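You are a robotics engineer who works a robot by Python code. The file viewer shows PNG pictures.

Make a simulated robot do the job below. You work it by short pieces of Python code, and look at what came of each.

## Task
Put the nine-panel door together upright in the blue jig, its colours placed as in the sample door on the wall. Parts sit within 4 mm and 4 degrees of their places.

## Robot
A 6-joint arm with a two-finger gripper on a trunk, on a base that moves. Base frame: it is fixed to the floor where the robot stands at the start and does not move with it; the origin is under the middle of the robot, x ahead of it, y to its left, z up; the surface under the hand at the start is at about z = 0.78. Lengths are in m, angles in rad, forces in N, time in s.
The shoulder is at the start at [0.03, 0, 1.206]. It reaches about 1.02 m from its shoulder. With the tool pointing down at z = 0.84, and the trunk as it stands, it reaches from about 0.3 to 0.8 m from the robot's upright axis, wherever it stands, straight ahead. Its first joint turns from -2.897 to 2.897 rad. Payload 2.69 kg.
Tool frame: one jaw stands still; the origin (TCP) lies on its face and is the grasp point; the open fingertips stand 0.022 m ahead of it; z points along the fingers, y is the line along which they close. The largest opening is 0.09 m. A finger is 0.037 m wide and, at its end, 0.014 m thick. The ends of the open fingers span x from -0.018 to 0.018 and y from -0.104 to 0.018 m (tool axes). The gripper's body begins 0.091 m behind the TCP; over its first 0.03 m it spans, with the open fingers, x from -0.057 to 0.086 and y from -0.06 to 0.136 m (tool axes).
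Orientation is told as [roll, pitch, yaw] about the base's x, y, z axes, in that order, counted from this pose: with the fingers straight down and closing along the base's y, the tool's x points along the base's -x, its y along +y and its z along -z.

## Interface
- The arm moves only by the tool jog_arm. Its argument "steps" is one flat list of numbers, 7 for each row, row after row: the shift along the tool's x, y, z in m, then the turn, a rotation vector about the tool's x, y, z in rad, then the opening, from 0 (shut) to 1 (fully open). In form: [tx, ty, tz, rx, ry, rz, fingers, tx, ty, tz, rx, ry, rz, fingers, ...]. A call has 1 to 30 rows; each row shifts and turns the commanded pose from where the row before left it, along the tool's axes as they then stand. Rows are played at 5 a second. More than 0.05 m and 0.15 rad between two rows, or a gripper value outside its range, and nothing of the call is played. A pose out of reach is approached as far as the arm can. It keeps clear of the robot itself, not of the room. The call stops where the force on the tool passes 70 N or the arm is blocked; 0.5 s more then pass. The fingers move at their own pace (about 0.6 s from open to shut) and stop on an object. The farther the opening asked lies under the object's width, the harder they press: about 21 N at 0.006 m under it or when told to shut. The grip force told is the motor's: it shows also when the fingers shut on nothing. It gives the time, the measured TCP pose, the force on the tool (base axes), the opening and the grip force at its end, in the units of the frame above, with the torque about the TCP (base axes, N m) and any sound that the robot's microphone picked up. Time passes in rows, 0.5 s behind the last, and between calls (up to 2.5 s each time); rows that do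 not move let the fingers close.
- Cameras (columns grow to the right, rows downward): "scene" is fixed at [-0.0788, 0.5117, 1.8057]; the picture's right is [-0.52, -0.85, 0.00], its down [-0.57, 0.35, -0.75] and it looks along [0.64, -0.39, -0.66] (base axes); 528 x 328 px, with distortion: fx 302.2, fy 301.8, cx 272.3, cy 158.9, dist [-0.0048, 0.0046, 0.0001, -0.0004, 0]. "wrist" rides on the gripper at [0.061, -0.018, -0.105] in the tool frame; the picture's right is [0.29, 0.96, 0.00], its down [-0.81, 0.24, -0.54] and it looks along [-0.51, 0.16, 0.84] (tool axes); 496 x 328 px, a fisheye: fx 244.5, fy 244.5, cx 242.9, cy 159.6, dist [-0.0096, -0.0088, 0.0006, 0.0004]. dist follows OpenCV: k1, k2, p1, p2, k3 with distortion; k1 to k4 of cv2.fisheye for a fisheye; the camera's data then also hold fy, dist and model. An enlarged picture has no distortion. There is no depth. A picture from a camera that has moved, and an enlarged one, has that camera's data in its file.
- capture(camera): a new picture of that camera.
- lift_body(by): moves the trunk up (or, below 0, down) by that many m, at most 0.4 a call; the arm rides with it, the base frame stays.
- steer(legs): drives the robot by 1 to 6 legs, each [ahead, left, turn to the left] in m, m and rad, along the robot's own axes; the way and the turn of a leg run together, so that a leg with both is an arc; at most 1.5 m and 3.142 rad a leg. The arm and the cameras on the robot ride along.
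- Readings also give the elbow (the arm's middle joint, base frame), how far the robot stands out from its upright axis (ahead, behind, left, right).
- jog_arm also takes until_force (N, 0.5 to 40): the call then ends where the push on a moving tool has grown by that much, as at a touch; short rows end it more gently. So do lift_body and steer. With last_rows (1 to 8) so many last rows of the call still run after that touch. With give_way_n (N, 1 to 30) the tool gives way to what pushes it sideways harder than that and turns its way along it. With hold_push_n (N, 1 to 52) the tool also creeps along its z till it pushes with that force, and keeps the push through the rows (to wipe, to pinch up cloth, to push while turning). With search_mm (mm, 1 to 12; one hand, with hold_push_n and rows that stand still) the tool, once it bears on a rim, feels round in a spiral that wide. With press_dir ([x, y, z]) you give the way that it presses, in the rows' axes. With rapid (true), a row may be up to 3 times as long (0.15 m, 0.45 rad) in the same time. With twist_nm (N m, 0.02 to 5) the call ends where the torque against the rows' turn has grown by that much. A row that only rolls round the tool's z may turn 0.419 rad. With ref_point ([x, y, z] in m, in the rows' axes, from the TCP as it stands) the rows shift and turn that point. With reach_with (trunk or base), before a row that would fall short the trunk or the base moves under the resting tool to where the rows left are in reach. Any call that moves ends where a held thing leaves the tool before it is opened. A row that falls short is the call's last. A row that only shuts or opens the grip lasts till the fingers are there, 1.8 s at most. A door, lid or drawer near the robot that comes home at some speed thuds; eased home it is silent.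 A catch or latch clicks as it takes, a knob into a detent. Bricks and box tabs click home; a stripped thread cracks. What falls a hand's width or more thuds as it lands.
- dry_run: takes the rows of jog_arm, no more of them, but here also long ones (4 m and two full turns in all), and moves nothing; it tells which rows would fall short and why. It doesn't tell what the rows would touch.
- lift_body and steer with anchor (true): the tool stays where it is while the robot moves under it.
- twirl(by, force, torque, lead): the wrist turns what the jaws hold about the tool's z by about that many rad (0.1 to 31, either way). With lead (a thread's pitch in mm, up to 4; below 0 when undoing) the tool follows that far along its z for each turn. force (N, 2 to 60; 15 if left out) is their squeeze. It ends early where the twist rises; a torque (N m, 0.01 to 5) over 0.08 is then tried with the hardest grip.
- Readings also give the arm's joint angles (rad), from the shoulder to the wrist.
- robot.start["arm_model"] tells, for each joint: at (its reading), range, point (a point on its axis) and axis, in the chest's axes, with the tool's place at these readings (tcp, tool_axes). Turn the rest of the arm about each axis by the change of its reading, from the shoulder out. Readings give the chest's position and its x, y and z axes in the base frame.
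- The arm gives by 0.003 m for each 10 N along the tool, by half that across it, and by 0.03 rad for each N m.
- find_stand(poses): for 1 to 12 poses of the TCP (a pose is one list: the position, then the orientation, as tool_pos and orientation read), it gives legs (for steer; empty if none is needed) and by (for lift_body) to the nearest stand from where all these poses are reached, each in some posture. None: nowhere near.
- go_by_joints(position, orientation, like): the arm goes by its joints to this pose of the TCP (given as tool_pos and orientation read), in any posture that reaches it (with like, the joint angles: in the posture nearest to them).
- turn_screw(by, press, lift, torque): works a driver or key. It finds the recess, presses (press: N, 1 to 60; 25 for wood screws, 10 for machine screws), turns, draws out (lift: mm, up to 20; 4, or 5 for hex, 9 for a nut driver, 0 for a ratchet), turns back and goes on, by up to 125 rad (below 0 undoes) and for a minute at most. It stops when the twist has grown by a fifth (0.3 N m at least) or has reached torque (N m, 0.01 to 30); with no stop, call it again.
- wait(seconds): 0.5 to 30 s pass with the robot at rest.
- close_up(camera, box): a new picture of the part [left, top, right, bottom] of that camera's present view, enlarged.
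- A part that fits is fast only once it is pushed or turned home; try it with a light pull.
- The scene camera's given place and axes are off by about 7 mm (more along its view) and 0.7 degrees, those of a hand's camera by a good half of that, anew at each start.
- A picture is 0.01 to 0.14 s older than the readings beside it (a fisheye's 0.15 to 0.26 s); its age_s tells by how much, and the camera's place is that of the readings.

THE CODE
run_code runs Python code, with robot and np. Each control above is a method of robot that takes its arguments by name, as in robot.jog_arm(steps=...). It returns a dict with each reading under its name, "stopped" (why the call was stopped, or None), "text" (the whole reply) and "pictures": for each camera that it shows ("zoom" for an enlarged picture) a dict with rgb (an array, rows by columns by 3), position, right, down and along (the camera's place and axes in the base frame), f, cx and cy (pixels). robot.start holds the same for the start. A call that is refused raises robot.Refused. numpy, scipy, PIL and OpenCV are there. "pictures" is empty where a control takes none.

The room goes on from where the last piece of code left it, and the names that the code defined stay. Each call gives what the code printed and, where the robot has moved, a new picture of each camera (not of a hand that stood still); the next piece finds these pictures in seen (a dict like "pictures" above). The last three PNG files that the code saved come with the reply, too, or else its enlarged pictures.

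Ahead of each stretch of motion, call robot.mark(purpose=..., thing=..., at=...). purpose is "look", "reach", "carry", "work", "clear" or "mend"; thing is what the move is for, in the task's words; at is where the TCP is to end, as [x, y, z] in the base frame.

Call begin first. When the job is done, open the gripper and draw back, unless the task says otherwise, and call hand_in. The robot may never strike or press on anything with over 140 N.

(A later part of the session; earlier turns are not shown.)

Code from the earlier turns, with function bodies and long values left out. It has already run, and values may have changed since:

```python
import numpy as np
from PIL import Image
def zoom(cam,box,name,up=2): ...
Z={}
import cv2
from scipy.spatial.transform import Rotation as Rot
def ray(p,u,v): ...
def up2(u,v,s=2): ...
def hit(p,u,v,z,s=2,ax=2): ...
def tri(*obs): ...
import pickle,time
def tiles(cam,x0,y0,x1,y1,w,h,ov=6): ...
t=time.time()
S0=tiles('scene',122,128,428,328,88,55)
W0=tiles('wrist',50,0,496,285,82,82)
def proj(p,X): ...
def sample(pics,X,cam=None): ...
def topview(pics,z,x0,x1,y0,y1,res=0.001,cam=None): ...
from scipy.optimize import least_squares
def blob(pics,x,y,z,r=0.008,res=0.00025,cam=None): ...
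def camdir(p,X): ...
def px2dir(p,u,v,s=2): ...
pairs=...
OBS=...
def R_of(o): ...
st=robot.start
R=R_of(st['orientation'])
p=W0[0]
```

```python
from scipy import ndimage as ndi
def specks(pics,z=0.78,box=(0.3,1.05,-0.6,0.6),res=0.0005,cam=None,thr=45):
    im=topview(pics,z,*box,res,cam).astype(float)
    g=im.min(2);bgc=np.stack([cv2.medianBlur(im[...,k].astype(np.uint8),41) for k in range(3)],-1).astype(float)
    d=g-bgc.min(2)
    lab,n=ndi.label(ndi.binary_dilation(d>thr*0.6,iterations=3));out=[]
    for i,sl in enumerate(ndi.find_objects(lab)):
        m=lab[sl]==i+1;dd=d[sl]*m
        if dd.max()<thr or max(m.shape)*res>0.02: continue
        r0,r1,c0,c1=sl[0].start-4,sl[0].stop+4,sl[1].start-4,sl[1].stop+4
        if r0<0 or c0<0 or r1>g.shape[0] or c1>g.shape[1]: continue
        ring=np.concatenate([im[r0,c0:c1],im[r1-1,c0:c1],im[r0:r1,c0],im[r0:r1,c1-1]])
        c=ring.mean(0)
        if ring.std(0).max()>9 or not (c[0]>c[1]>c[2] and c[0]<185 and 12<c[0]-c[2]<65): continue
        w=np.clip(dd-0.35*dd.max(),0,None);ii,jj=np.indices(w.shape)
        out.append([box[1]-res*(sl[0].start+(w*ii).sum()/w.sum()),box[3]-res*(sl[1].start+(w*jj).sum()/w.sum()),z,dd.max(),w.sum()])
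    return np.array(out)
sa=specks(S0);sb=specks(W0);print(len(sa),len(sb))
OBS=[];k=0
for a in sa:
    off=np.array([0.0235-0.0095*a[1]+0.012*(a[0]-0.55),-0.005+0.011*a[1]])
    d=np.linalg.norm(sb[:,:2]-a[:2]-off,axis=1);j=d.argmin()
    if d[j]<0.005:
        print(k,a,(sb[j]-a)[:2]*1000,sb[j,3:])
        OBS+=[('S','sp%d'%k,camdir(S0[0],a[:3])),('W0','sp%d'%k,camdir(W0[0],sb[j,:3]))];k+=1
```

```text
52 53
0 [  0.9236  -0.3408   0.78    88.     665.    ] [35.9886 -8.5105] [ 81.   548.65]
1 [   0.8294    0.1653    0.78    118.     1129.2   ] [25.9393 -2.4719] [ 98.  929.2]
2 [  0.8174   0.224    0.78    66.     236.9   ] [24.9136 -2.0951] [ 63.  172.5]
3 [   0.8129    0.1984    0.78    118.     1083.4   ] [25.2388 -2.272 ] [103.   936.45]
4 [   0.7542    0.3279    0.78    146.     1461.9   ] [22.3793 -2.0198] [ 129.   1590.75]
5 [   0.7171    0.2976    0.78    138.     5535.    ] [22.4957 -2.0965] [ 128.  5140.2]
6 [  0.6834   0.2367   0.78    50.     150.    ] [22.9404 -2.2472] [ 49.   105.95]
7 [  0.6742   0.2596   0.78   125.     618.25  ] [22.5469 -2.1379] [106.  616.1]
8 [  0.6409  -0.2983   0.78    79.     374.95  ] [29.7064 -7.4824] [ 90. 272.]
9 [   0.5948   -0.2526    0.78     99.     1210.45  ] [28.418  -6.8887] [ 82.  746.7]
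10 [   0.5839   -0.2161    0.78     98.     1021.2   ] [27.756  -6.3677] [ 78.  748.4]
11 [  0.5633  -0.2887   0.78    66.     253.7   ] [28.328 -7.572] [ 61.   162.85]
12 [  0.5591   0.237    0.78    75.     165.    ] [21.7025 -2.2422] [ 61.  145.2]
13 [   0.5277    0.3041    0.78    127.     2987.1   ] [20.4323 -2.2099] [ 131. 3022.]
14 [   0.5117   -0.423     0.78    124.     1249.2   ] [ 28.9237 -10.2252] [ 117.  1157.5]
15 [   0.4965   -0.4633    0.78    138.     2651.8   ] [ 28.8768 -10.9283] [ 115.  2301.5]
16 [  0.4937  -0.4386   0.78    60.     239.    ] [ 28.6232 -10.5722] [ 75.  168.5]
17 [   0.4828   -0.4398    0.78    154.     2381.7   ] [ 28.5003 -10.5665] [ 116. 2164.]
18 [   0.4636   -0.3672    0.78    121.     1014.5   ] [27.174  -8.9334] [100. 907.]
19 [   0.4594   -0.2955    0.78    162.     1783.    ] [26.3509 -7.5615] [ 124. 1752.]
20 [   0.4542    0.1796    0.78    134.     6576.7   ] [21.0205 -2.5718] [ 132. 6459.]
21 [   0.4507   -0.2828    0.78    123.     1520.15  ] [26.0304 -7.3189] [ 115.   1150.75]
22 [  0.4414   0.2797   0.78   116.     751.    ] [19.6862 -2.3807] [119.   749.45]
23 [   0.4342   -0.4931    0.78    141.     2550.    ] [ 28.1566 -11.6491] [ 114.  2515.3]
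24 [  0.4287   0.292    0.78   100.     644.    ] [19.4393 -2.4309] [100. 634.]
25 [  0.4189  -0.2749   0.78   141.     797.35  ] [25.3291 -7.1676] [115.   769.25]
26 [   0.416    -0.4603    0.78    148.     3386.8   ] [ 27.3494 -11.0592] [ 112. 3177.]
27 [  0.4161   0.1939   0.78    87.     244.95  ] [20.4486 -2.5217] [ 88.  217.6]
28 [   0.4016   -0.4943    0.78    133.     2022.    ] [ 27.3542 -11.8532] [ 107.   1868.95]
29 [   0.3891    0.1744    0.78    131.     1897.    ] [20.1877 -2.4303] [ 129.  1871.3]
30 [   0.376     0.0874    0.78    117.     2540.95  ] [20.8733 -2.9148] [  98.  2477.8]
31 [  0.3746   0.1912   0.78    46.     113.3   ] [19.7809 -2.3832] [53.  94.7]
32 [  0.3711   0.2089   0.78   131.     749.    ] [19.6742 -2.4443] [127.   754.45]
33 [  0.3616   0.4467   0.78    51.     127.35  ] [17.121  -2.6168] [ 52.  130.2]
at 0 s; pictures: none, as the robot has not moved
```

```python
def camR(p): 
    M=np.stack([p['right'],p['down'],p['along']],1);U,_,Vt=np.linalg.svd(M);return U@Vt
VIEWS={'W0':dict(pos=np.array(W0[0]['position']),R=camR(W0[0]),pics=W0,tcp=np.array(st['tool_pos']),ori=np.array(st['orientation']))}
SC=dict(pos=np.array(S0[0]['position']),R=camR(S0[0]))
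CAL=dict(s=np.zeros(6),h=np.zeros(6),z=0.78,v={},P={})
def pose_of(view,cal=None):
    cal=cal or CAL
    if view[0]=='S':
        return SC['pos']+SC['R']@cal['s'][:3],SC['R']@Rot.from_rotvec(cal['s'][3:]).as_matrix()
    V=VIEWS[view];e=cal['v'].get(view,np.zeros(6))
    return V['pos']+V['R']@cal['h'][:3]+e[:3],Rot.from_rotvec(e[3:]).as_matrix()@V['R']@Rot.from_rotvec(cal['h'][3:]).as_matrix()
def cam_of(view):
    o,R=pose_of(view);return dict(position=o,right=R[:,0],down=R[:,1],along=R[:,2])
def tri_dirs(obs):
    A=np.zeros((3,3));b=np.zeros(3);L=[]
    for v,d in obs:
        o,R=pose_of(v);d=R@d;M=np.eye(3)-np.outer(d,d);w=1. ;A+=M*w;b+=M@o*w;L.append((o,M))
    X=np.linalg.solve(A,b);return X,np.array([np.linalg.norm(M@(X-o))*1000 for o,M in L])
def BA(sv=(0.0003,0.0006),verbose=True):
    names=sorted({o[1] for o in OBS});vs=sorted({o[0] for o in OBS if o[0][0]!='S'})
    vi={v:i+1 for i,v in enumerate(vs)};ni={n:i for i,n in enumerate(names)}
    oi=np.array([0 if o[0][0]=='S' else vi[o[0]] for o in OBS]);pi=np.array([ni[o[1]] for o in OBS]);D=np.array([o[2] for o in OBS])
    sig=np.array([o[3] if len(o)>3 else (0.00015 if o[0][0]=='S' else 0.0004) for o in OBS])
    E1=np.cross(D,[0,1,0]);E1/=np.linalg.norm(E1,axis=1)[:,None];E2=np.cross(D,E1)
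    onpl=np.array([n.startswith('sp') for n in names])
    P0=[]
    for n in names:
        if n in CAL['P']: P0.append(CAL['P'][n]);continue
        ob=[(o[0],o[2]) for o in OBS if o[1]==n]
        if n.startswith('sp'):
            o,R=pose_of(ob[-1][0]);d=R@ob[-1][1];P0.append(o+d*(CAL['z']-o[2])/d[2])
        else: P0.append(tri_dirs(ob)[0])
    x0=np.concatenate([CAL['s'],CAL['h'],[CAL['z']]]+[CAL['v'].get(v,np.zeros(6)) for v in vs]+P0)
    nv=len(vs)
    def un(x): return dict(s=x[:6],h=x[6:12],z=x[12],v={v:x[13+6*i:19+6*i] for i,v in enumerate(vs)}),x[13+6*nv:].reshape(-1,3)
    def f(x):
        c,P=un(x);ps=[pose_of('S',c)]+[pose_of(v,c) for v in vs]
        O=np.array([p[0] for p in ps])[oi];Rm=np.array([p[1] for p in ps])[oi]
        Q=np.einsum('nij,ni->nj',Rm,P[pi]-O);Q/=np.linalg.norm(Q,axis=1)[:,None]
        r=np.stack([(Q*E1).sum(1),(Q*E2).sum(1)],1)/sig[:,None]
        r=r/(1+(r**2).sum(1,keepdims=True)/9)**0.25
        pr=[c['s'][:3]/[.004,.004,.007],c['s'][3:]/0.008,c['h'][:3]/[.0023,.0023,.004],c['h'][3:]/0.0045,[(c['z']-0.78)/0.004],(P[onpl,2]-c['z'])/0.00005]
        for v in vs: pr.append(c['v'][v]/np.repeat(sv,3))
        return np.concatenate([r.ravel()]+pr)
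    s=least_squares(f,x0,x_scale=1e-3,method='lm',max_nfev=20000)
    c,P=un(s.x);CAL.update(s=c['s'],h=c['h'],z=c['z']);CAL['v'].update(c['v']);CAL['P'].update({n:P[i] for n,i in ni.items()})
    C=np.linalg.inv(s.jac.T@s.jac);sd=np.sqrt(np.diag(C))
    r=s.fun[:2*len(OBS)].reshape(-1,2)
    if verbose:
        print('rms',np.sqrt((r**2).mean()),'n',len(OBS));print('scene',c['s']*1000,'+-',sd[:6]*1000);print('hand',c['h']*1000,'+-',sd[6:12]*1000);print('z',c['z'],sd[12])
        for v in vs: print(v,c['v'][v]*1000,'rms',np.sqrt((r[oi==vi[v]]**2).mean()).round(2),(oi==vi[v]).sum())
        print('point sd',sd[13+6*nv:].reshape(-1,3).mean(0)*1000)
    return r
r=BA()
Image.fromarray(topview(S0,CAL['z'],0.3,1.05,-0.6,0.6,cam=cam_of('S'))).save('z1.png')
Image.fromarray(topview(W0,CAL['z'],0.3,1.05,-0.6,0.6,cam=cam_of('W0'))).save('z2.png')
```

```text
rms 0.16291509328777684 n 68
scene [-2.4659 -1.1814  1.198  12.5871 -8.0534 -3.761 ] +- [3.0342 2.1944 6.2766 0.6889 2.4896 2.1971]
hand [-0.2786 -0.9646 -0.1705 -5.1332  2.2802  1.1236] +- [2.1594 2.0419 2.8096 0.8578 1.8618 2.7775]
z 0.780797400964598 0.002983902753842055
W0 [-0.0124 -0.0087 -0.008   0.0693 -0.0745  0.0047] rms 0.16 34
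point sd [2.8449 2.8904 2.9843]
at 0 s; pictures: z1.png, z2.png
```

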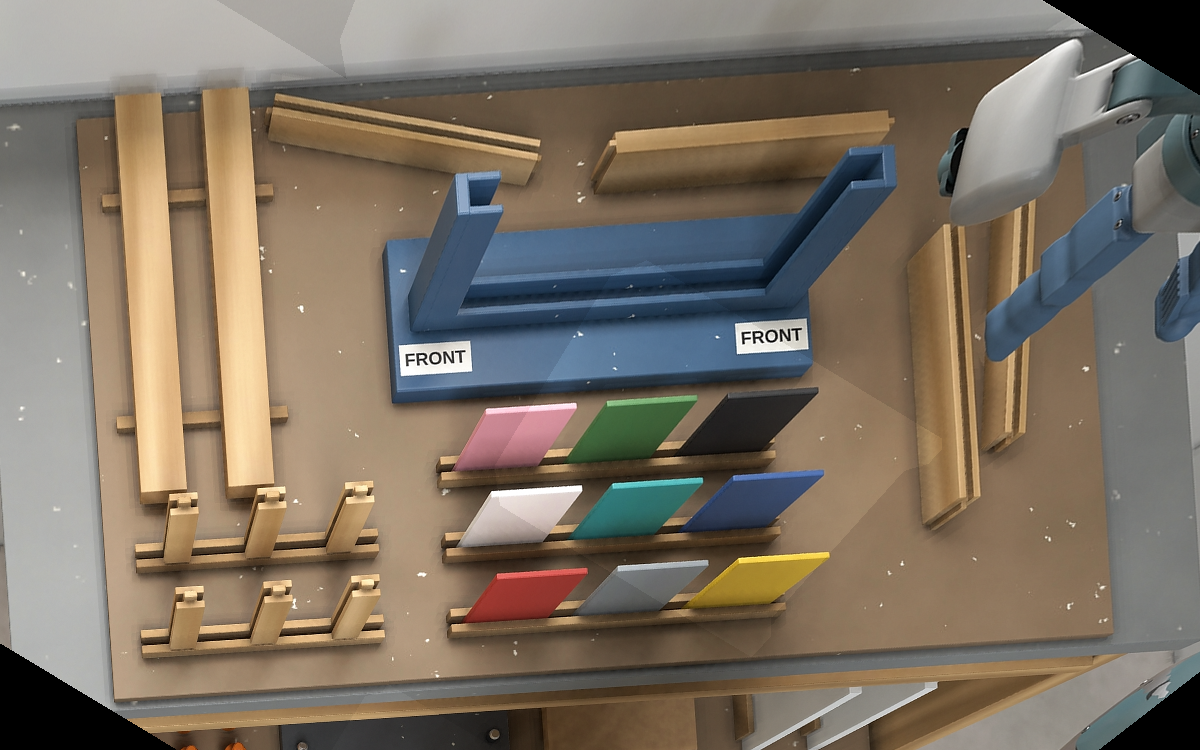

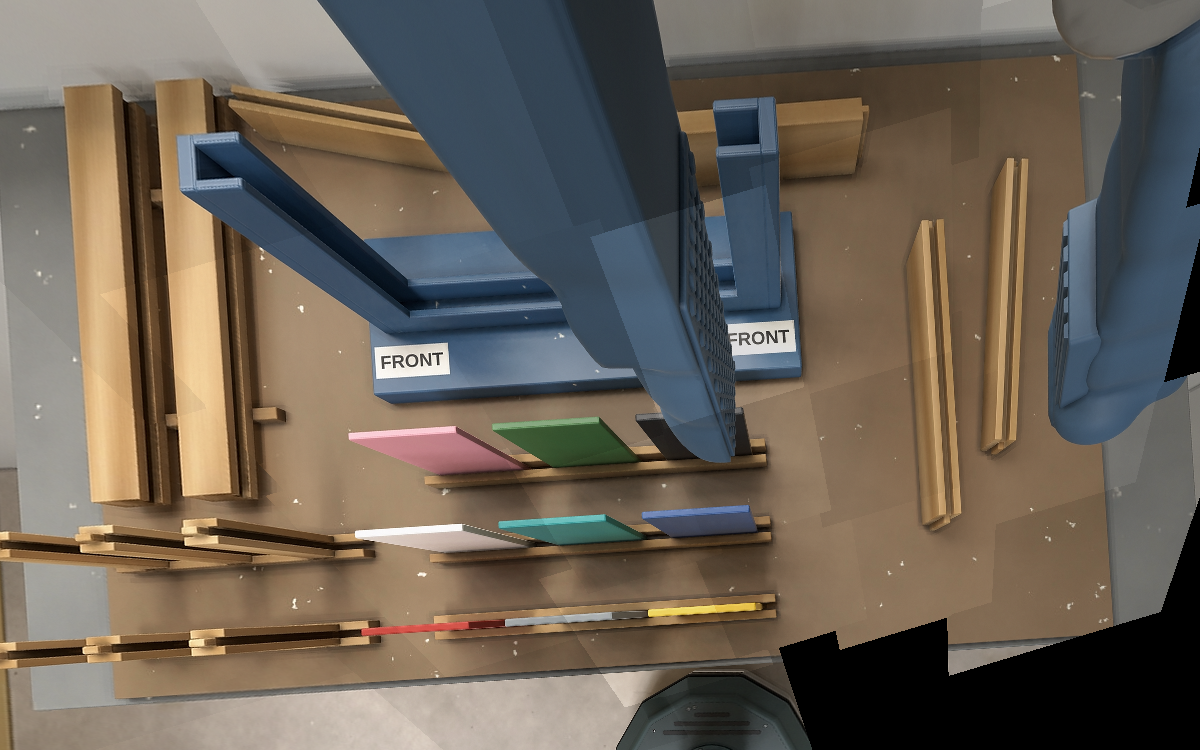

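```python
def tvdir(view,col,row):
    o,R=pose_of(view);X=np.array([1.05-row*.001,0.6-col*.001,CAL['z']]);d=R.T@(X-o);return d/np.linalg.norm(d)
TH=np.radians(3.78);RJ=Rot.from_euler('z',TH).as_matrix()
def T2(name,a,b):
    X,e=tri_dirs([('S',tvdir('S',*a)),('W0',tvdir('W0',*b))]);print(name,(RJ.T@X*1000).round(1),e.round(1));return X
T2('postL outer front',(457,214),(180,192));T2('postL outer back',(455,174),(177,135));T2('postL inner front',(502,213),(243,189));T2('postL inner back',(500,171),(238,131))
T2('postR outer front',(896,186),(778,153));T2('postR outer back',(893,145),(775,97));T2('postR inner front',(853,188),(718,155));T2('postR inner back',(850,149),(714,100))
T2('base FL',(392,390),(375,393));T2('base FR',(812,362),(802,367));T2('base BL',(387,241),(369,240))
T2('stileA near L',(141,492),(92,502));T2('stileA far L',(116,94),(64,87));T2('stileA far R',(161,93),(111,85))
T2('stileB near L',(227,486),(183,495));T2('stileB far L',(203,89),(155,80));T2('stileB far R',(248,87),(204,78))
T2('pink TL',(487,411),(349,438));T2('pink TR',(577,407),(456,431));T2('green TL',(607,403),(493,429));T2('green TR',(697,400),(599,423))
T2('yellow TL',(738,561),(648,616));T2('yellow TR',(829,556),(756,610));T2('red TL',(498,578),(362,635));T2('blue TL',(733,479),(643,518))
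T2('munt 1',(346,497),(182,543));T2('munt 1b',(373,481),(220,518))
T2('botrail near',(968,497),(935,525));T2('botrail far',(944,225),(921,221));T2('midrail near',(1011,438),(994,446))
T2('toprail R',(888,111),(861,98));T2('midrailL',(275,94),(233,86))
```

```text
postL outer front [715.9 149.4 928.3] [0.2 0.2]
postL outer back [751.  148.6 928.2] [0.4 0.4]
postL inner front [715.4 110.4 927.5] [0.2 0.2]
postL inner back [750.9 110.  928.3] [0.3 0.3]
postR outer front [ 715.8 -227.7  927.8] [0. 0.]
postR outer back [ 751.8 -228.2  927.1] [0.2 0.2]
postR inner front [ 715.6 -190.   928.9] [0.1 0.1]
postR inner back [ 749.3 -189.7  929.2] [0.5 0.5]
base FL [662.9 168.5 793.8] [0.3 0.3]
base FR [ 660.5 -245.2  795.9] [1.2 1.2]
base BL [810.1 163.9 794.3] [0.1 0.1]
stileA near L [570.1 423.8 808.2] [0.1 0.1]
stileA far L [956.4 422.7 809.4] [0.5 0.5]
stileA far R [955.1 378.9 809.3] [0.2 0.2]
stileB near L [571.1 339.7 807.5] [0.1 0.1]
stileB far L [956.8 337.9 809.1] [0. 0.]
stileB far R [957.1 293.8 808. ] [0.1 0.1]
pink TL [581.7 111.3 874.1] [0.6 0.6]
pink TR [581.1  29.2 873.7] [0.1 0.1]
green TL [582.1   1.6 873.2] [0.9 0.9]
green TR [580.3 -80.4 873.3] [0.1 0.1]
yellow TL [ 430.8 -107.9  873.8] [0.8 0.8]
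yellow TR [ 429.8 -190.7  874. ] [0.8 0.8]
red TL [430.2 111.2 874. ] [0.2 0.2]
blue TL [ 506.1 -108.8  872.7] [0.7 0.7]
munt 1 [510.8 244.4 874.6] [1.6 1.6]
munt 1b [527.5 217.9 871.1] [0.1 0.1]
botrail near [ 489.4 -341.9  849.6] [0.1 0.1]
botrail far [ 762.  -355.9  827.5] [0.1 0.1]
midrail near [ 560.4 -411.4  821.2] [1.7 1.7]
toprail R [ 874.9 -310.5  826.6] [0.1 0.1]
midrailL [948.7 268.  807.6] [0. 0.]
at 0 s; pictures: none, as the robot has not moved
```

```python
from PIL import ImageDraw
def J(X): return (RJ.T@np.asarray(X))*1000
def B(Xj): return RJ@np.asarray(Xj,float)/1000
PICS={'S':S0,'W0':W0}
def cam_for(view): return cam_of(view)
def look(view,Xj,half,name=None,N=900,pics=None,up=(0,0,1),segs=None):
    """virtual pinhole aimed at Xj (J frame, mm), half = half width in mm at that range"""
    c=cam_of(view);o=c['position'];T=B(Xj);a=T-o;dist=np.linalg.norm(a);a/=dist
    r=np.cross(a,RJ@np.array(up,float));r/=np.linalg.norm(r);d=np.cross(a,r)
    f=N/2/(half/1000/dist);uu,vv=np.meshgrid(np.arange(N)-(N-1)/2,np.arange(N)-(N-1)/2)
    X=o+a+uu[...,None]/f*r+vv[...,None]/f*d
    im=sample(pics or PICS[view],X,c)
    p=dict(position=o,right=r,down=d,along=a,f=f,cx=(N-1)/2,cy=(N-1)/2,rgb=im,view=view,Rc=pose_of(view)[1])
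    if name: show(p,name,segs)
    return p
def show(p,name,segs=None,grid=True):
    im=p['rgb'].copy()
    if segs is not None:
        for a,b in segs:
            u,v,z=proj(p,np.array([B(a),B(b)]))
            if (z>0.01).all() and np.abs(u).max()<2e4 and np.abs(v).max()<2e4: cv2.line(im,(int(u[0]*16),int(v[0]*16)),(int(u[1]*16),int(v[1]*16)),(255,0,255),1,cv2.LINE_AA,4)
    if grid:
        for k in range(100,im.shape[1],100):
            cv2.line(im,(k,0),(k,8),(0,255,0),1);cv2.putText(im,str(k),(k-12,20),0,0.35,(0,255,0))
        for k in range(100,im.shape[0],100):
            cv2.line(im,(0,k),(8,k),(0,255,0),1);cv2.putText(im,str(k),(10,k+4),0,0.35,(0,255,0))
    Image.fromarray(im).save(name)
def H(p,u,v,val,ax=2):
    o,d=ray(p,u,v);o=J(o);d=RJ.T@d;return (o+d*(val-o[ax])/d[ax]).round(1)
def TT(*obs):
    X,e=tri(*[(p,u,v,1) for p,u,v in obs]);return J(X).round(1),e
a=look('S',[920,140,795],150,'z1.png');b=look('S',[875,-175,800],150,'z2.png');c=look('S',[640,-390,800],150,'z3.png')
```

```text
at 0 s; pictures: z1.png, z2.png, z3.png
```

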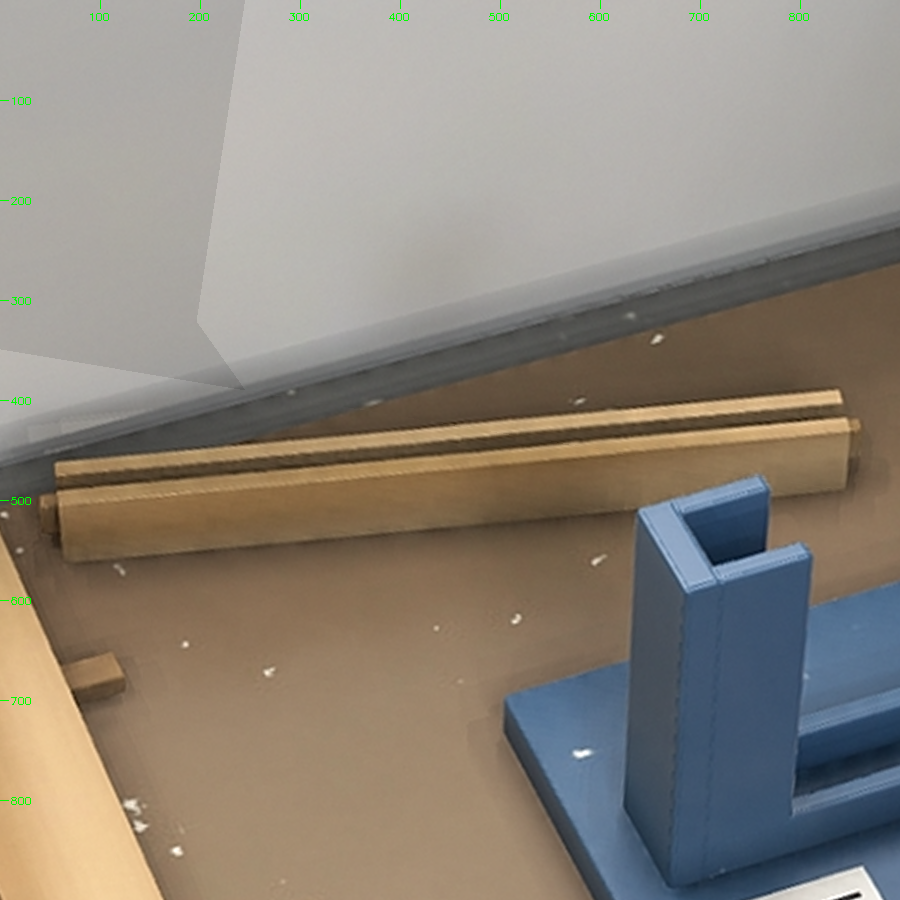

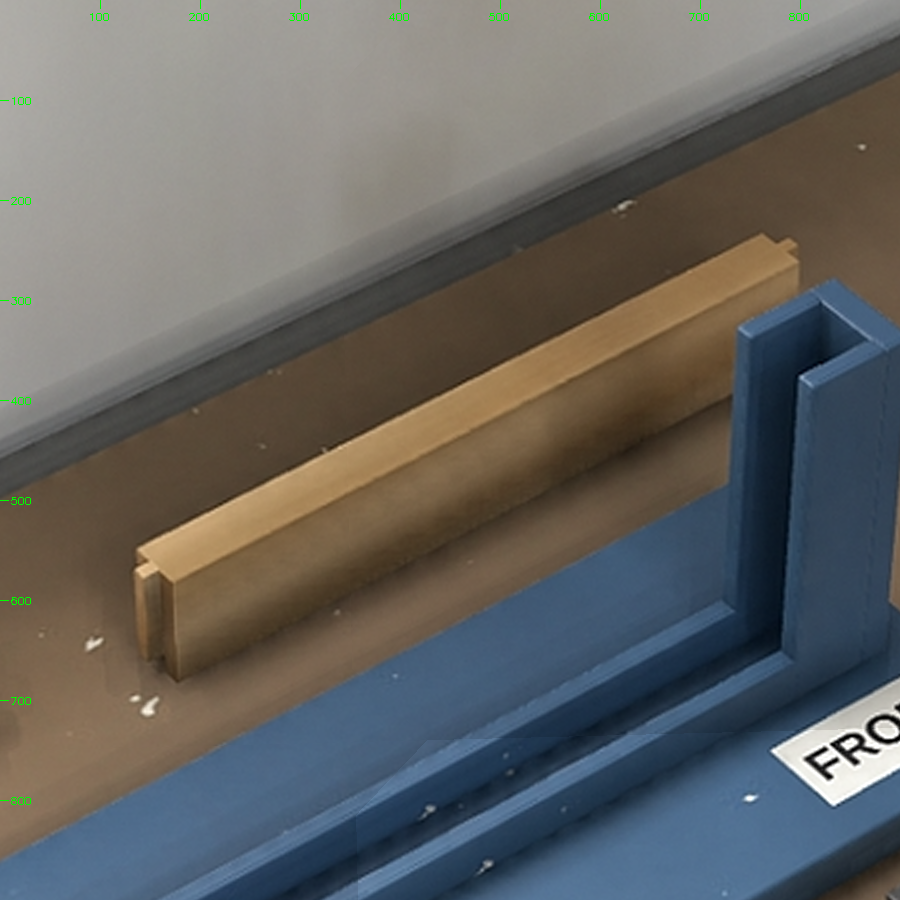

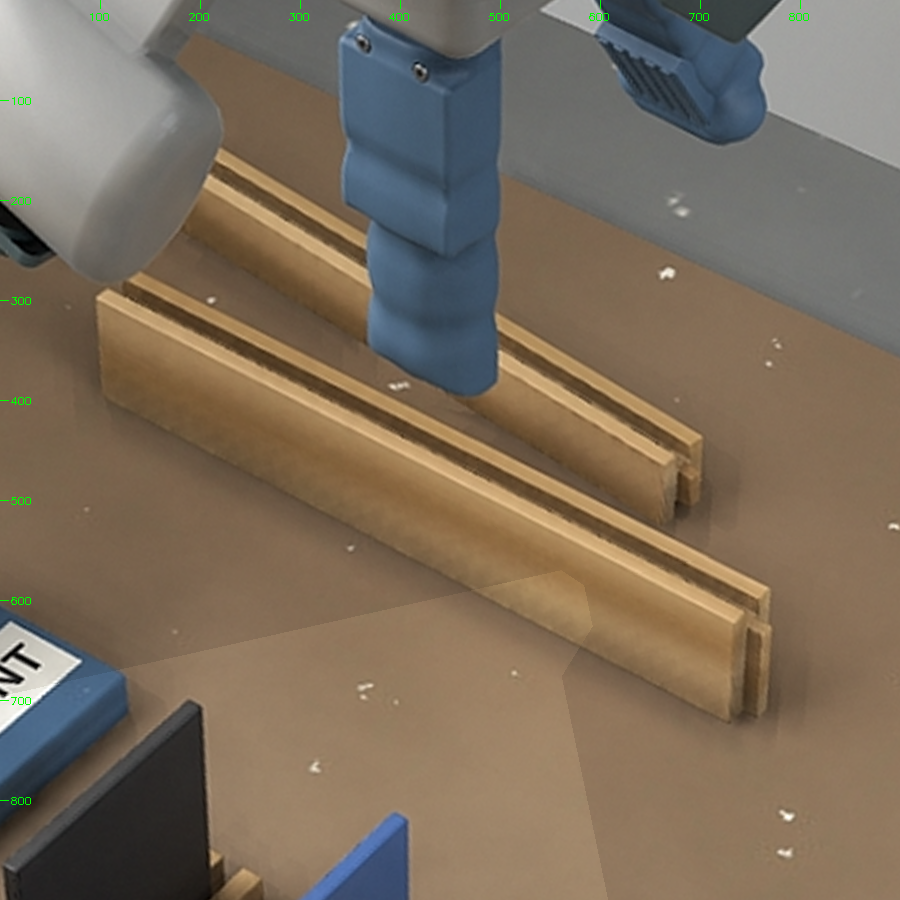

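```python
zb=CAL['z']*1000
def vert(p,bot,top,name):
    P=H(p,*bot,zb);o,d=ray(p,*top);o=J(o);d=RJ.T@d;t=((P-o)[:2]@d[:2])/(d[:2]@d[:2]);print(name,P,'h',round((o+d*t)[2]-zb,1));return P
vert(a,(65,562),(60,505),'midL left front');vert(a,(848,488),(849,430),'midL right front')
print(H(a,55,463,zb+30),H(a,839,390,zb+30),H(a,60,505,zb+30),H(a,849,430,zb+30))
vert(b,(180,682),(175,583),'top left front');print(H(b,137,550,zb+45),H(b,763,234,zb+45),H(b,799,259,zb+45),H(b,175,583,zb+45))
vert(c,(731,722),(738,621),'bot near');vert(c,(104,397),(98,296),'bot far');vert(c,(664,527),(668,462),'mid near')
print('bot',H(c,738,621,zb+45),H(c,769,588,zb+45),H(c,98,296,zb+45))
print('mid',H(c,668,462,zb+30),H(c,703,436,zb+30))
print('wall foot',H(b,0,458,zb-4),H(b,899,35,zb-4))
S1=tiles('scene',0,60,350,220,175,109)
d=look('S',[400,0,650],420,'z1.png',pics=S0+S1)
e=look('S',[950,100,950],450,'z2.png',pics=S0+S1)
f=look('W0',[300,-50,600],250,'z3.png',pics=W0+[Z['wP']],up=(1,0,0))
def pose(Xj,rpy): return list(B(Xj))+list(rpy)
for nm,ps in dict(midL=[pose([915,140,815],[0,0,np.pi/2+TH-0.23])],top=[pose([865,-178,830],[0,0,np.pi/2+TH])],stA=[pose([770,401,815],[0,0,TH])],stB=[pose([770,316,815],[0,0,TH])]).items():
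    r=robot.find_stand(poses=ps);print(nm,r['text'] if isinstance(r,dict) else r)
```

```text
midL left front [930.4 271.9 780.8] h 26.6
midL right front [867.7  17.1 780.8] h 26.8
[946.1 268.3 810.8] [884.1  14.9 810.8] [927.  272.7 810.8] [865.5  19.9 810.8]
top left front [854.1 -50.9 780.8] h 43.4
[872.5 -49.1 825.8] [ 876.3 -310.8  825.8] [ 858.4 -311.8  825.8] [852.6 -50.  825.8]
bot near [ 502.9 -356.7  780.8] h 44.4
bot far [ 764.4 -357.6  780.8] h 45.1
mid near [ 572.5 -419.2  780.8] h 29.0
bot [ 502.3 -356.4  825.8] [ 502.9 -374.7  825.8] [ 764.3 -357.8  825.8]
mid [ 571.6 -418.5  810.8] [ 569.7 -436.1  810.8]
wall foot [984.8 -66.2 776.8] [ 984.3 -471.6  776.8]
midL legs: [[0.6, 0.75, 0.0]]
by: 0.1
top legs: None
by: None
stA legs: [[0.075, 0.3, 0.0]]
by: -0.1
stB legs: [[0.075, 0.3, 0.0]]
by: -0.1
at 0 s; pictures: scene, wrist, z1.png, z2.png, z3.png
```

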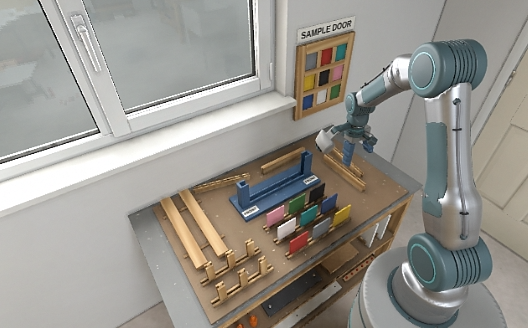

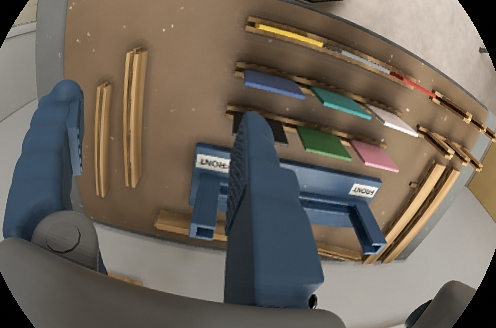

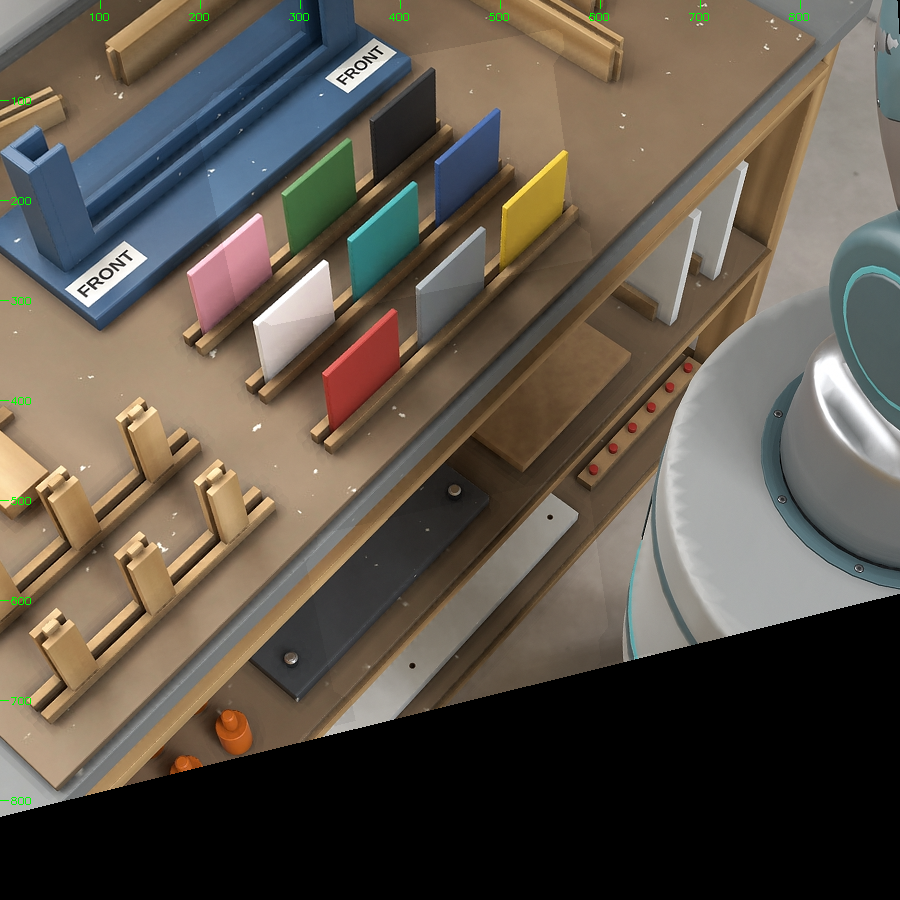

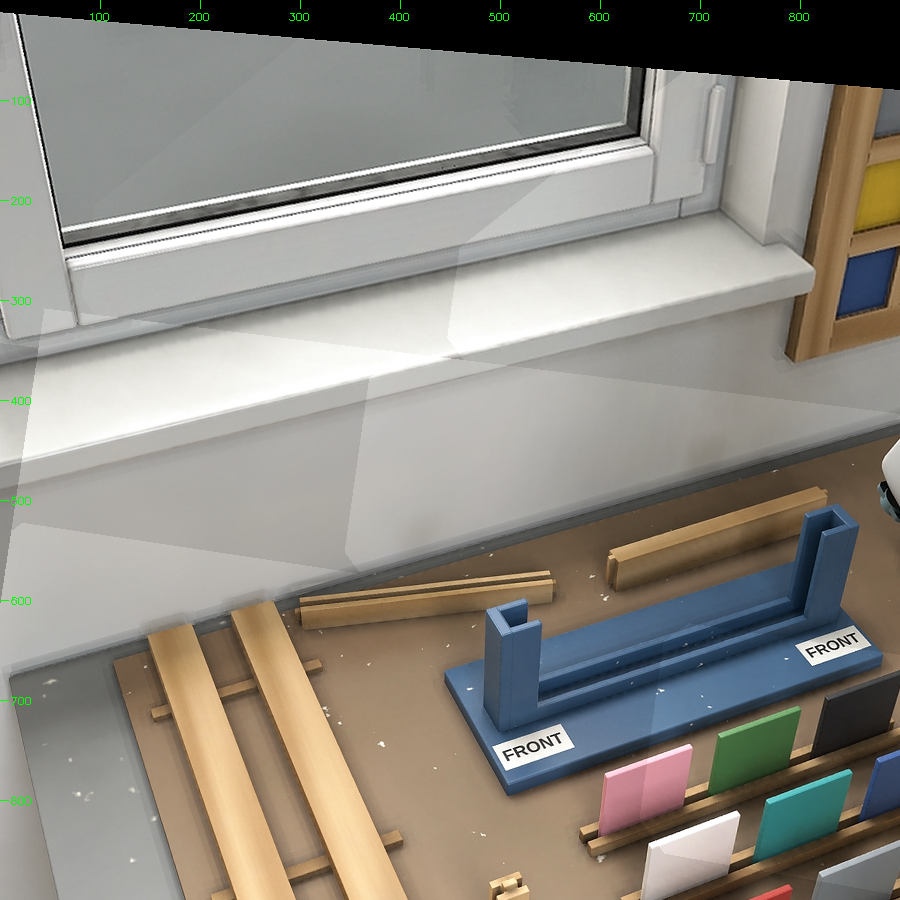

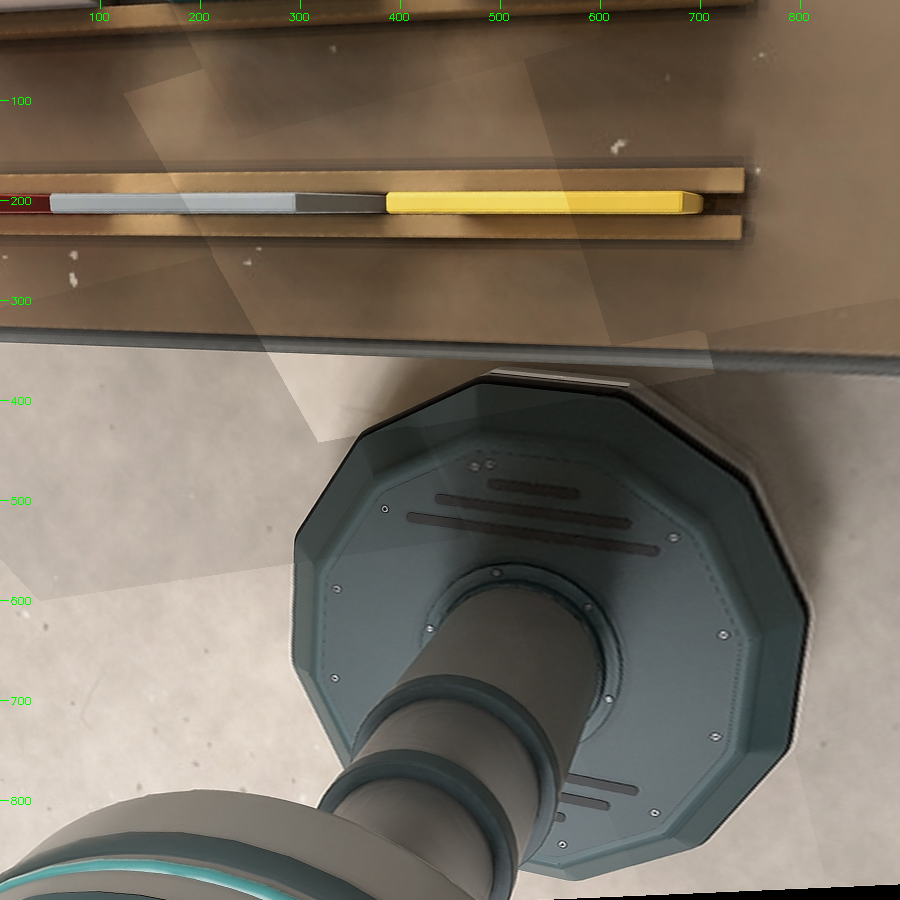

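```python
R0=R_of(st['orientation']);T0=np.array(st['tool_pos'])
g=dict(Z['grip']);g.update(cam_of('S'))
def tool_hit(u,v,ax,val):
    o,d=ray(g,*up2(u,v));o=R0.T@(o-T0);d=R0.T@d;return ((o+d*(val-o[ax])/d[ax])*1000).round(0)
for nm,uv in dict(knobL=(210,372),knobB=(255,438),podlow=(305,460),podtop=(275,232),podin=(395,370),hinge=(395,197),fingertipL=(463,538),fingertipR=(530,577),movtip=(735,450),movout=(756,400),wristL=(494,10),wristR=(780,20),neckL=(502,120),neckR=(716,110),bodyR=(734,215)).items():
    print(nm,[tool_hit(*uv,0,x) for x in (-0.02,0,0.02)])
print('cam cube',tool_hit(745,385,1,-0.018),tool_hit(795,320,1,-0.03))
# sample door corners -> wall distance
sm=dict(Z['sample']);sm.update(cam_of('S'))
def HS(u,v,X): return H(sm,*up2(u,v),X,0)
for X in (965,985,1005):
    print(X,HS(357,146,X),HS(727,42,X),HS(331,630,X),HS(648,500,X))
for Xw in (985,1005,1025):
    P=HS(268,467,Xw);print('sill',Xw,P,H(sm,*up2(341,495),P[2]),H(e,0,468,P[2]))
print('bench front',H(d,400,483,zb-3),H(d,400,470,zb),H(f,450,358,zb-3),H(f,450,343,zb))
for zz in (745,): 
    P=H(d,822,88,zz);print('leg top',P)
    for uv in [(768,255),(700,350)]:
        o,dd=ray(d,*uv);o=J(o);dd=RJ.T@dd;t=((P-o)[:2]@dd[:2])/(dd[:2]@dd[:2]);print(o+dd*t)
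```

```text
knobL [array([ -20.,  153., -114.]), array([   0.,  170., -134.]), array([  20.,  188., -155.])]
knobB [array([-20., 128., -73.]), array([  0., 146., -95.]), array([  20.,  165., -117.])]
podlow [array([-20., 102., -51.]), array([  0., 121., -74.]), array([ 20., 140., -96.])]
podtop [array([ -20.,  131., -166.]), array([   0.,  149., -185.]), array([  20.,  167., -204.])]
podin [array([-20.,  63., -78.]), array([   0.,   83., -100.]), array([  20.,  104., -122.])]
hinge [array([ -20.,   77., -161.]), array([   0.,   97., -180.]), array([  20.,  117., -199.])]
fingertipL [array([-20.,   9.,  30.]), array([ 0., 31.,  5.]), array([ 20.,  54., -20.])]
fingertipR [array([-20., -36.,  73.]), array([  0., -12.,  46.]), array([20., 12., 20.])]
movtip [array([ -20., -148.,   52.]), array([   0., -121.,   26.]), array([ 20., -93.,  -0.])]
movout [array([ -20., -153.,   26.]), array([   0., -126.,    1.]), array([ 20., -98., -24.])]
wristL [array([ -20.,   44., -227.]), array([   0.,   65., -244.]), array([  20.,   86., -260.])]
wristR [array([ -20., -106., -176.]), array([   0.,  -80., -194.]), array([  20.,  -54., -212.])]
neckL [array([ -20.,   31., -178.]), array([   0.,   52., -196.]), array([  20.,   74., -214.])]
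neckR [array([ -20.,  -82., -144.]), array([   0.,  -57., -163.]), array([  20.,  -32., -183.])]
bodyR [array([ -20., -108.,  -86.]), array([   0.,  -82., -108.]), array([  20.,  -56., -129.])]
cam cube [  72.  -18. -100.] [  76.  -30. -127.]
965 [ 965.  -321.3 1314.5] [ 965.  -668.4 1315.9] [ 965.  -322.1  932.6] [ 965.  -668.2  933.7]
985 [ 985.  -337.9 1304.7] [ 985.  -691.9 1306.2] [ 985.  -338.7  915.3] [ 985.  -691.7  916.4]
1005 [1005.  -354.5 1295. ] [1005.  -715.5 1296.5] [1005.  -355.4  898. ] [1005.  -715.3  899. ]
sill 985 [ 985.  -270.3 1083.9] [ 922.7 -289.1 1083.9] [ 916.5  518.5 1083.9]
sill 1005 [1005.  -285.7 1069.9] [ 941.4 -304.8 1069.9] [ 935.1  518.6 1069.9]
sill 1025 [1025.  -301.  1055.8] [ 960.2 -320.5 1055.8] [ 953.8  518.6 1055.8]
bench front [361.2 107.7 777.8] [368.2  99.7 780.8] [ 375.5 -100.1  777.8] [ 381.5 -101.   780.8]
leg top [ 353.2 -521.5  745. ]
[ 355.7306 -520.5295  474.6372]
[ 399.5371 -501.4022  258.5552]
at 0 s; pictures: none, as the robot has not moved
```

```python
from scipy.spatial.transform import Slerp
AM=st['arm_model'];JI=[0,1,3,4,5,6]
LAST=dict(st)
def upd(r):
    global LAST
    LAST=r;return r
def chest():
    return np.array(LAST['chest position']),np.array(LAST['chest axes']).T
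def fk(q,ch=None):
    cp,cR=ch or chest();Rm=np.eye(3);t=np.zeros(3);pts=[];axs=[]
    for k,i in enumerate(JI):
        a=np.array(AM['axis'][i]);a=a/np.linalg.norm(a);p=np.array(AM['point'][i])
        pts.append(cp+cR@(Rm@p+t));axs.append(cR@Rm@a)
        Ri=Rot.from_rotvec(a*(q[k]-AM['at'][i])).as_matrix();t=Rm@(p-Ri@p)+t;Rm=Rm@Ri
    return cp+cR@(Rm@np.array(AM['tcp'])+t),cR@Rm@np.array(AM['tool_axes']).T,np.array(pts),np.array(axs)
def qnow(): return np.array(LAST['joint angles'])[JI]
def ik(p,Rm,q,ch=None):
    q=q.copy()
    for it in range(60):
        P,Q,pts,axs=fk(q,ch);e=np.r_[p-P,0.3*Rot.from_matrix(Rm@Q.T).as_rotvec()]
        if np.linalg.norm(e)<1e-4: break
        Jm=np.r_[np.cross(axs,P-pts).T,0.3*axs.T];dq=Jm.T@np.linalg.solve(Jm@Jm.T+1e-5*np.eye(6),e);q+=dq*min(1,0.2/np.abs(dq).max())
    return q,np.linalg.norm(e)
DOWN=np.diag([-1.,1,-1])
def Rz(d): return Rot.from_euler('z',d,degrees=True).as_matrix()
def Ry(d): return Rot.from_euler('y',d,degrees=True).as_matrix()
def Rx(d): return Rot.from_euler('x',d,degrees=True).as_matrix()
def ORI(yaw,lean=0,roll=0):
    """tool axes in J; lean>0 moves the wrist toward the tool's +x (camera) side"""
    return Rz(yaw)@Ry(-lean)@Rx(roll)@DOWN
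def now():
    return J(LAST['tool_pos']),RJ.T@R_of(LAST['orientation'])
def boxpts(lo,hi,n=5):
    g=np.stack(np.meshgrid(*[np.linspace(a,b,n) for a,b in zip(lo,hi)]),-1).reshape(-1,3);return g
HAND={'body':boxpts((-57,-85,-150),(57,60,-91),7),'cam':boxpts((45,-40,-135),(86,5,-91),4),'pod':boxpts((-52,60,-200),(52,180,-85),7),'neck':boxpts((-45,-45,-200),(45,45,-150),5)}
OBST={'wall':((990,-2000,0),(1200,2000,2000)),'sill':((928,-300,1040),(1000,1500,1082)),'sample':((970,-710,915),(1000,-325,1315)),
 'postL':((715,110,780),(752,150,929)),'postR':((715,-229,780),(752,-189,929)),'jigbase':((660,-246,780),(811,169,812)),'bench':((370,-660,0),(990,560,781)),
 'panels':((425,-195,780),(590,115,875)),'muntins':((415,210,780),(535,420,876))}
def dbox(P,b):
    lo,hi=np.array(b[0]),np.array(b[1]);d=np.maximum(lo-P,P-hi);return np.where((d<0).all(-1),d.max(-1),np.linalg.norm(np.maximum(d,0),axis=-1))
def clear(path,held=None,ch=None,q=None,skip=(),lim=30,verbose=True):
    q=qnow() if q is None else q;best={};Q=[];emax=0
    for k,(p,Rm,*_) in enumerate(path):
        q,e=ik(B(p),RJ@Rm,q,ch);Q.append(q);emax=max(emax,e)
        _,_,pts,axs=fk(q,ch);pj=np.array([J(x) for x in pts]);aj=axs@RJ
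        parts={n:(p+v@Rm.T,0) for n,v in HAND.items()}
        parts['wrist']=(pj[4]+np.outer(np.linspace(-25,25,5),aj[4]),55)
        parts['fore']=(pj[4]+np.outer(np.linspace(0,1,14),pj[3]-pj[4]),52)
        if held is not None: parts['held']=(p+held@Rm.T,0)
        for n,(P,rad) in parts.items():
            for m,b in OBST.items():
                if (n,m) in skip or m in skip: continue
                d=dbox(P,b).min()-rad
                if d<best.get((n,m),(lim,))[0]: best[(n,m)]=(round(float(d)),k)
    Q=np.array(Q)
    if verbose: print('ikerr %.4f'%emax,'qmin',Q.min(0).round(2),'qmax',Q.max(0).round(2),'dq',(np.abs(np.diff(Q,axis=0)).max().round(2) if len(Q)>1 else 0),best)
    return Q
P_,Q_,_,_=fk(qnow());print(P_,LAST['tool_pos'])
chC=(B([85,10,1206.4]),np.eye(3))
print(ORI(90,20))
clear([(np.array([856,-136,818.]),ORI(90,-20))],ch=chC)
clear([(np.array([873,42,812.]),ORI(76,25))],ch=chC)
clear([(np.array([776,338,807.]),ORI(0))],ch=chC)
q=clear([(np.array([752,379,807.]),ORI(y)) for y in (0,60,120,180)],ch=chC)
for Y in (136,-171):
    clear([(np.array([733,Y,z]),ORI(0,a)) for z,a in ((1150,0),(1150,45),(1150,90),(1000,90))],ch=chC)
```

```text
[ 0.5015 -0.1645  1.0758] [0.5051, -0.165, 1.0725]
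[[-0.     -1.      0.    ]
 [-0.9397  0.      0.342 ]
 [-0.342   0.     -0.9397]]
ikerr 0.0000 qmin [ 0.02  1.48  0.64 -0.41  1.03 -1.44] qmax [ 0.02  1.48  0.64 -0.41  1.03 -1.44] dq 0 {('wrist', 'sill'): (14, 0), ('fore', 'sill'): (20, 0)}
ikerr 0.0000 qmin [ 0.02  1.48  0.69  0.53  0.97 -1.72] qmax [ 0.02  1.48  0.69  0.53  0.97 -1.72] dq 0 {('pod', 'postL'): (18, 0), ('wrist', 'sill'): (15, 0), ('fore', 'sill'): (28, 0)}
ikerr 0.0000 qmin [-0.53  1.45  0.71  0.    0.99  0.46] qmax [-0.53  1.45  0.71  0.    0.99  0.46] dq 0 {}
ikerr 0.0000 qmin [-0.59  1.44  0.73  0.    0.97 -2.62] qmax [-0.59  1.44  0.73  0.    0.98  0.52] dq 1.05 {}
ikerr 0.0001 qmin [-0.39  0.39  1.35 -2.82  0.19  0.2 ] qmax [-0.27  1.05  2.25  0.    1.59  3.15] dq 1.71 {}
ikerr 0.0001 qmin [ 0.22  0.42  1.29  0.    0.26 -3.13] qmax [ 0.37  1.06  2.19  2.7   1.54 -0.28] dq 1.52 {}
at 0 s; pictures: none, as the robot has not moved
```

```python
def lerp(a,b,t):
    return (a[0]+(b[0]-a[0])*t, a[1]@Rot.from_rotvec(Rot.from_matrix(a[1].T@b[1]).as_rotvec()*t).as_matrix(), a[2]+(b[2]-a[2])*t)
GRIP=1.0
def WP(p,Rm,g=None,v=42,b=40): return dict(p=np.array(p,float),R=Rm,g=g,v=v,b=b)
def plan(wps,start=None,w=0.135,acc=0.45):
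    p0,Rm0=start or now();N=[(p0,Rm0,GRIP)]
    for x in wps: N.append((x['p'],x['R'],N[-1][2] if x['g'] is None else x['g']))
    L=[max(np.linalg.norm(b[0]-a[0]),300*Rot.from_matrix(a[1].T@b[1]).magnitude(),1e-6) for a,b in zip(N,N[1:])]
    D=[N[0]];V=[wps[0]['v']];t0=0
    for i,x in enumerate(wps):
        lastseg=i==len(wps)-1
        t1=1 if lastseg else 1-min(0.5,x['b']/L[i])
        for t in np.linspace(t0,t1,max(2,int(L[i]*(t1-t0))+2))[1:]: D.append(lerp(N[i],N[i+1],t));V.append(x['v'])
        if not lastseg:
            t0=min(0.5,x['b']/L[i+1]);A=lerp(N[i],N[i+1],t1);C=lerp(N[i+1],N[i+2],t0)
            for t in np.linspace(0,1,40)[1:]: D.append(lerp(lerp(A,N[i+1],t),lerp(N[i+1],C,t),t));V.append(x['v']+(wps[i+1]['v']-x['v'])*t)
    ds=np.array([max(np.linalg.norm(b[0]-a[0])/45,Rot.from_matrix(a[1].T@b[1]).magnitude()/w,1e-9) for a,b in zip(D,D[1:])])
    dp=np.array([np.linalg.norm(b[0]-a[0]) for a,b in zip(D,D[1:])])
    vm=np.minimum(1,np.array(V[1:])*ds/np.maximum(dp,1e-9));v=np.r_[0.05,vm];v[-1]=0.03
    for i in range(1,len(v)): v[i]=min(v[i],np.sqrt(v[i-1]**2+2*acc*ds[i-1]))
    for i in range(len(v)-2,-1,-1): v[i]=min(v[i],np.sqrt(v[i+1]**2+2*acc*ds[i]))
    T=np.r_[0,np.cumsum(2*ds/(v[1:]+v[:-1]))];n=max(1,int(np.ceil(T[-1])));out=[N[0]]
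    for t in np.linspace(0,T[-1],n+1)[1:]:
        i=min(np.searchsorted(T,t)-1,len(T)-2);out.append(lerp(D[i],D[i+1],(t-T[i])/max(T[i+1]-T[i],1e-12)))
    out[-1]=N[-1]
    return out
def rows(path):
    return [list(a[1].T@(b[0]-a[0])/1000)+list(Rot.from_matrix(a[1].T@b[1]).as_rotvec())+[float(np.clip(b[2],0,1))] for a,b in zip(path,path[1:])]
def flat(rs): return [round(float(x),6) for r in rs for x in r]
def rep(r,target=None):
    p,Rm=now();s='t=%.1f p=%s F=%s T=%s open=%.1f grip=%.1f q=%s'%(r['time'],p.round(1),(RJ.T@np.array(r['wrist_force'])).round(1),(RJ.T@np.array(r['wrist_torque'])).round(2),r['opening']*1000,r['grip_force'],qnow().round(2))
    if target is not None: s+=' err=%s rot=%s'%((p-target[0]).round(1),np.degrees(Rot.from_matrix(Rm@target[1].T).as_rotvec()).round(2))
    print(s)
    if r.get('stopped'): print('  STOPPED:',r['stopped'])
    known=('time','tool_pos','orientation','wrist_','opening','grip_force','joint angles','elbow','trunk travel','robot x','stands out','chest ')
    for l in r['text'].split('\n'):
        if not l.startswith(known): print('  >',l)
def run(path,extra=(),**kw):
    global GRIP
    rs=rows(path)+list(extra)
    for i in range(0,len(rs),30):
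        r=upd(robot.jog_arm(steps=flat(rs[i:i+30]),**kw))
        if r.get('stopped'): break
    GRIP=rs[-1][6];rep(r,path[-1]);return r
def mark(purpose,thing,Xj): robot.mark(purpose=purpose,thing=thing,at=[round(float(x),4) for x in B(Xj)])
mark('reach','top rail',[856,-136,818])
r=upd(robot.steer(legs=[[0.083,0.014,0.0]]));print(r['text']);rep(r)
```

```text
time: 1.4
tool_pos: [0.5876, -0.1521, 1.0714]
orientation: [0.001, 0.005, 0.0]
wrist_force: [-0.2, 0.6, 0.6]
wrist_torque: [-0.02, 0.04, -0.02]
opening: 0.0899
grip_force: 0.1
joint angles: [0.335, 0.449, 0.0, 1.925, 0.002, 0.768, -0.335]
elbow: [0.3146, -0.0565, 1.556]
trunk travel left (down, up): [-0.275, 0.265]
robot x, y, heading: [0.0788, 0.0123, 0.002]
stands out: [0.576, 0.27, 0.27, 0.272]
chest position: [0.0865, 0.0133, 1.2045]
chest axes: [[1.0, 0.0, -0.0032], [0.0, 1.0, 0.0008], [0.0032, -0.0008, 1.0]]
t=1.4 p=[ 576.3 -190.5 1071.4] F=[-0.2  0.6  0.6] T=[-0.02  0.04 -0.02] open=89.9 grip=0.1 q=[ 0.34  0.45  1.92  0.    0.77 -0.34]
at 1 s; pictures: scene, wrist
```

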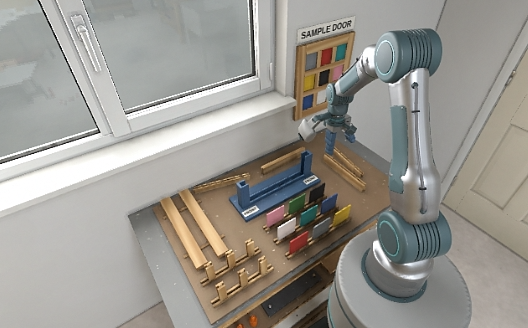

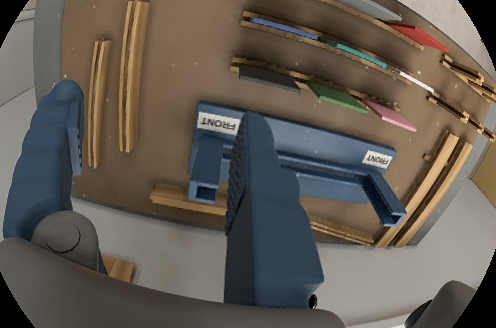

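```python
# master speck list from the scene mosaic
def on_plane(view,dc):
    o,Rm=pose_of(view);d=Rm@dc;return o+d*(CAL['z']-o[2])/d[2]
def dir_from(view,X):
    o,Rm=pose_of(view);d=Rm.T@(X-o);return d/np.linalg.norm(d)
def newview(name,box=(20,0,496,300),size=130):
    pics=tiles('wrist',*box,size,size)
    VIEWS[name]=dict(pos=np.array(pics[0]['position']),R=camR(pics[0]),pics=pics,tcp=np.array(LAST['tool_pos']),ori=np.array(LAST['orientation']));PICS[name]=pics
    return pics
def spnames(): return sorted({o[1] for o in OBS if o[1].startswith('sp')})
sS=specks(S0,CAL['z'],cam=cam_of('S'))
for a_ in sS:
    nm=spnames();P=np.array([CAL['P'][n] for n in nm])
    if np.linalg.norm(P[:,:2]-a_[:2],axis=1).min()>0.003:
        n='sp%d'%len(nm);OBS.append(('S',n,dir_from('S',a_[:3])));CAL['P'][n]=a_[:3].copy()
def match(name,tol=0.006,fine=0.0012):
    global OBS
    OBS=[o for o in OBS if not(o[0]==name and o[1].startswith('sp'))]
    s=specks(PICS[name],CAL['z'],cam=cam_of(name))
    if len(s)==0: print('no specks');return
    nm=spnames();P=np.array([CAL['P'][n] for n in nm]);M=[]
    for a in s:
        d=np.linalg.norm(P[:,:2]-a[:2],axis=1);j=d.argmin()
        if d[j]<tol: M.append((a,j))
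    if len(M)<2: print('too few',len(M));return
    A=np.array([m[0][:2] for m in M]);Dv=A-P[[m[1] for m in M],:2];ok=np.linalg.norm(Dv-np.median(Dv,0),axis=1)<0.004
    if ok.sum()>=6:
        G=np.c_[A,np.ones(len(A))]
        for it in range(4):
            res=Dv-G@np.linalg.lstsq(G[ok],Dv[ok],rcond=None)[0];ok=np.linalg.norm(res,axis=1)<max(fine,0.003/(it+1))
    print(name,'specks',len(s),'matched',ok.sum(),'mean off',Dv[ok].mean(0)*1000)
    o=pose_of(name)[0]
    for (a,j),k in zip(M,ok):
        if k: OBS.append((name,nm[j],dir_from(name,a[:3]),max(0.0003,0.00012/np.linalg.norm(a[:3]-o))))
newview('W1');match('W1');r=BA(sv=(0.0004,0.001))
```

```text
W1 specks 49 matched 35 mean off [ 1.048  -1.1671]
rms 0.2707473526892244 n 121
scene [-5.3222 -1.9421 -8.9349 12.244  -7.6302 -3.8482] +- [2.8957 2.1038 5.3263 0.5186 2.2317 1.9669]
hand [-1.3891 -1.0445 -1.5169 -6.1824  2.0128  1.2993] +- [2.1307 2.029  2.7855 0.8247 1.7129 2.5287]
z 0.7769121022025341 0.002772602106715467
W0 [ 0.7211 -0.1691 -0.6529 -0.38    0.8468  0.1324] rms 0.28 34
W1 [-0.7412  0.1191  0.6499  0.5806 -1.1053 -0.1348] rms 0.32 35
point sd [2.7389 2.66   2.773 ]
at 1 s; pictures: 079_zoom.png, 080_zoom.png, 081_zoom.png
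```

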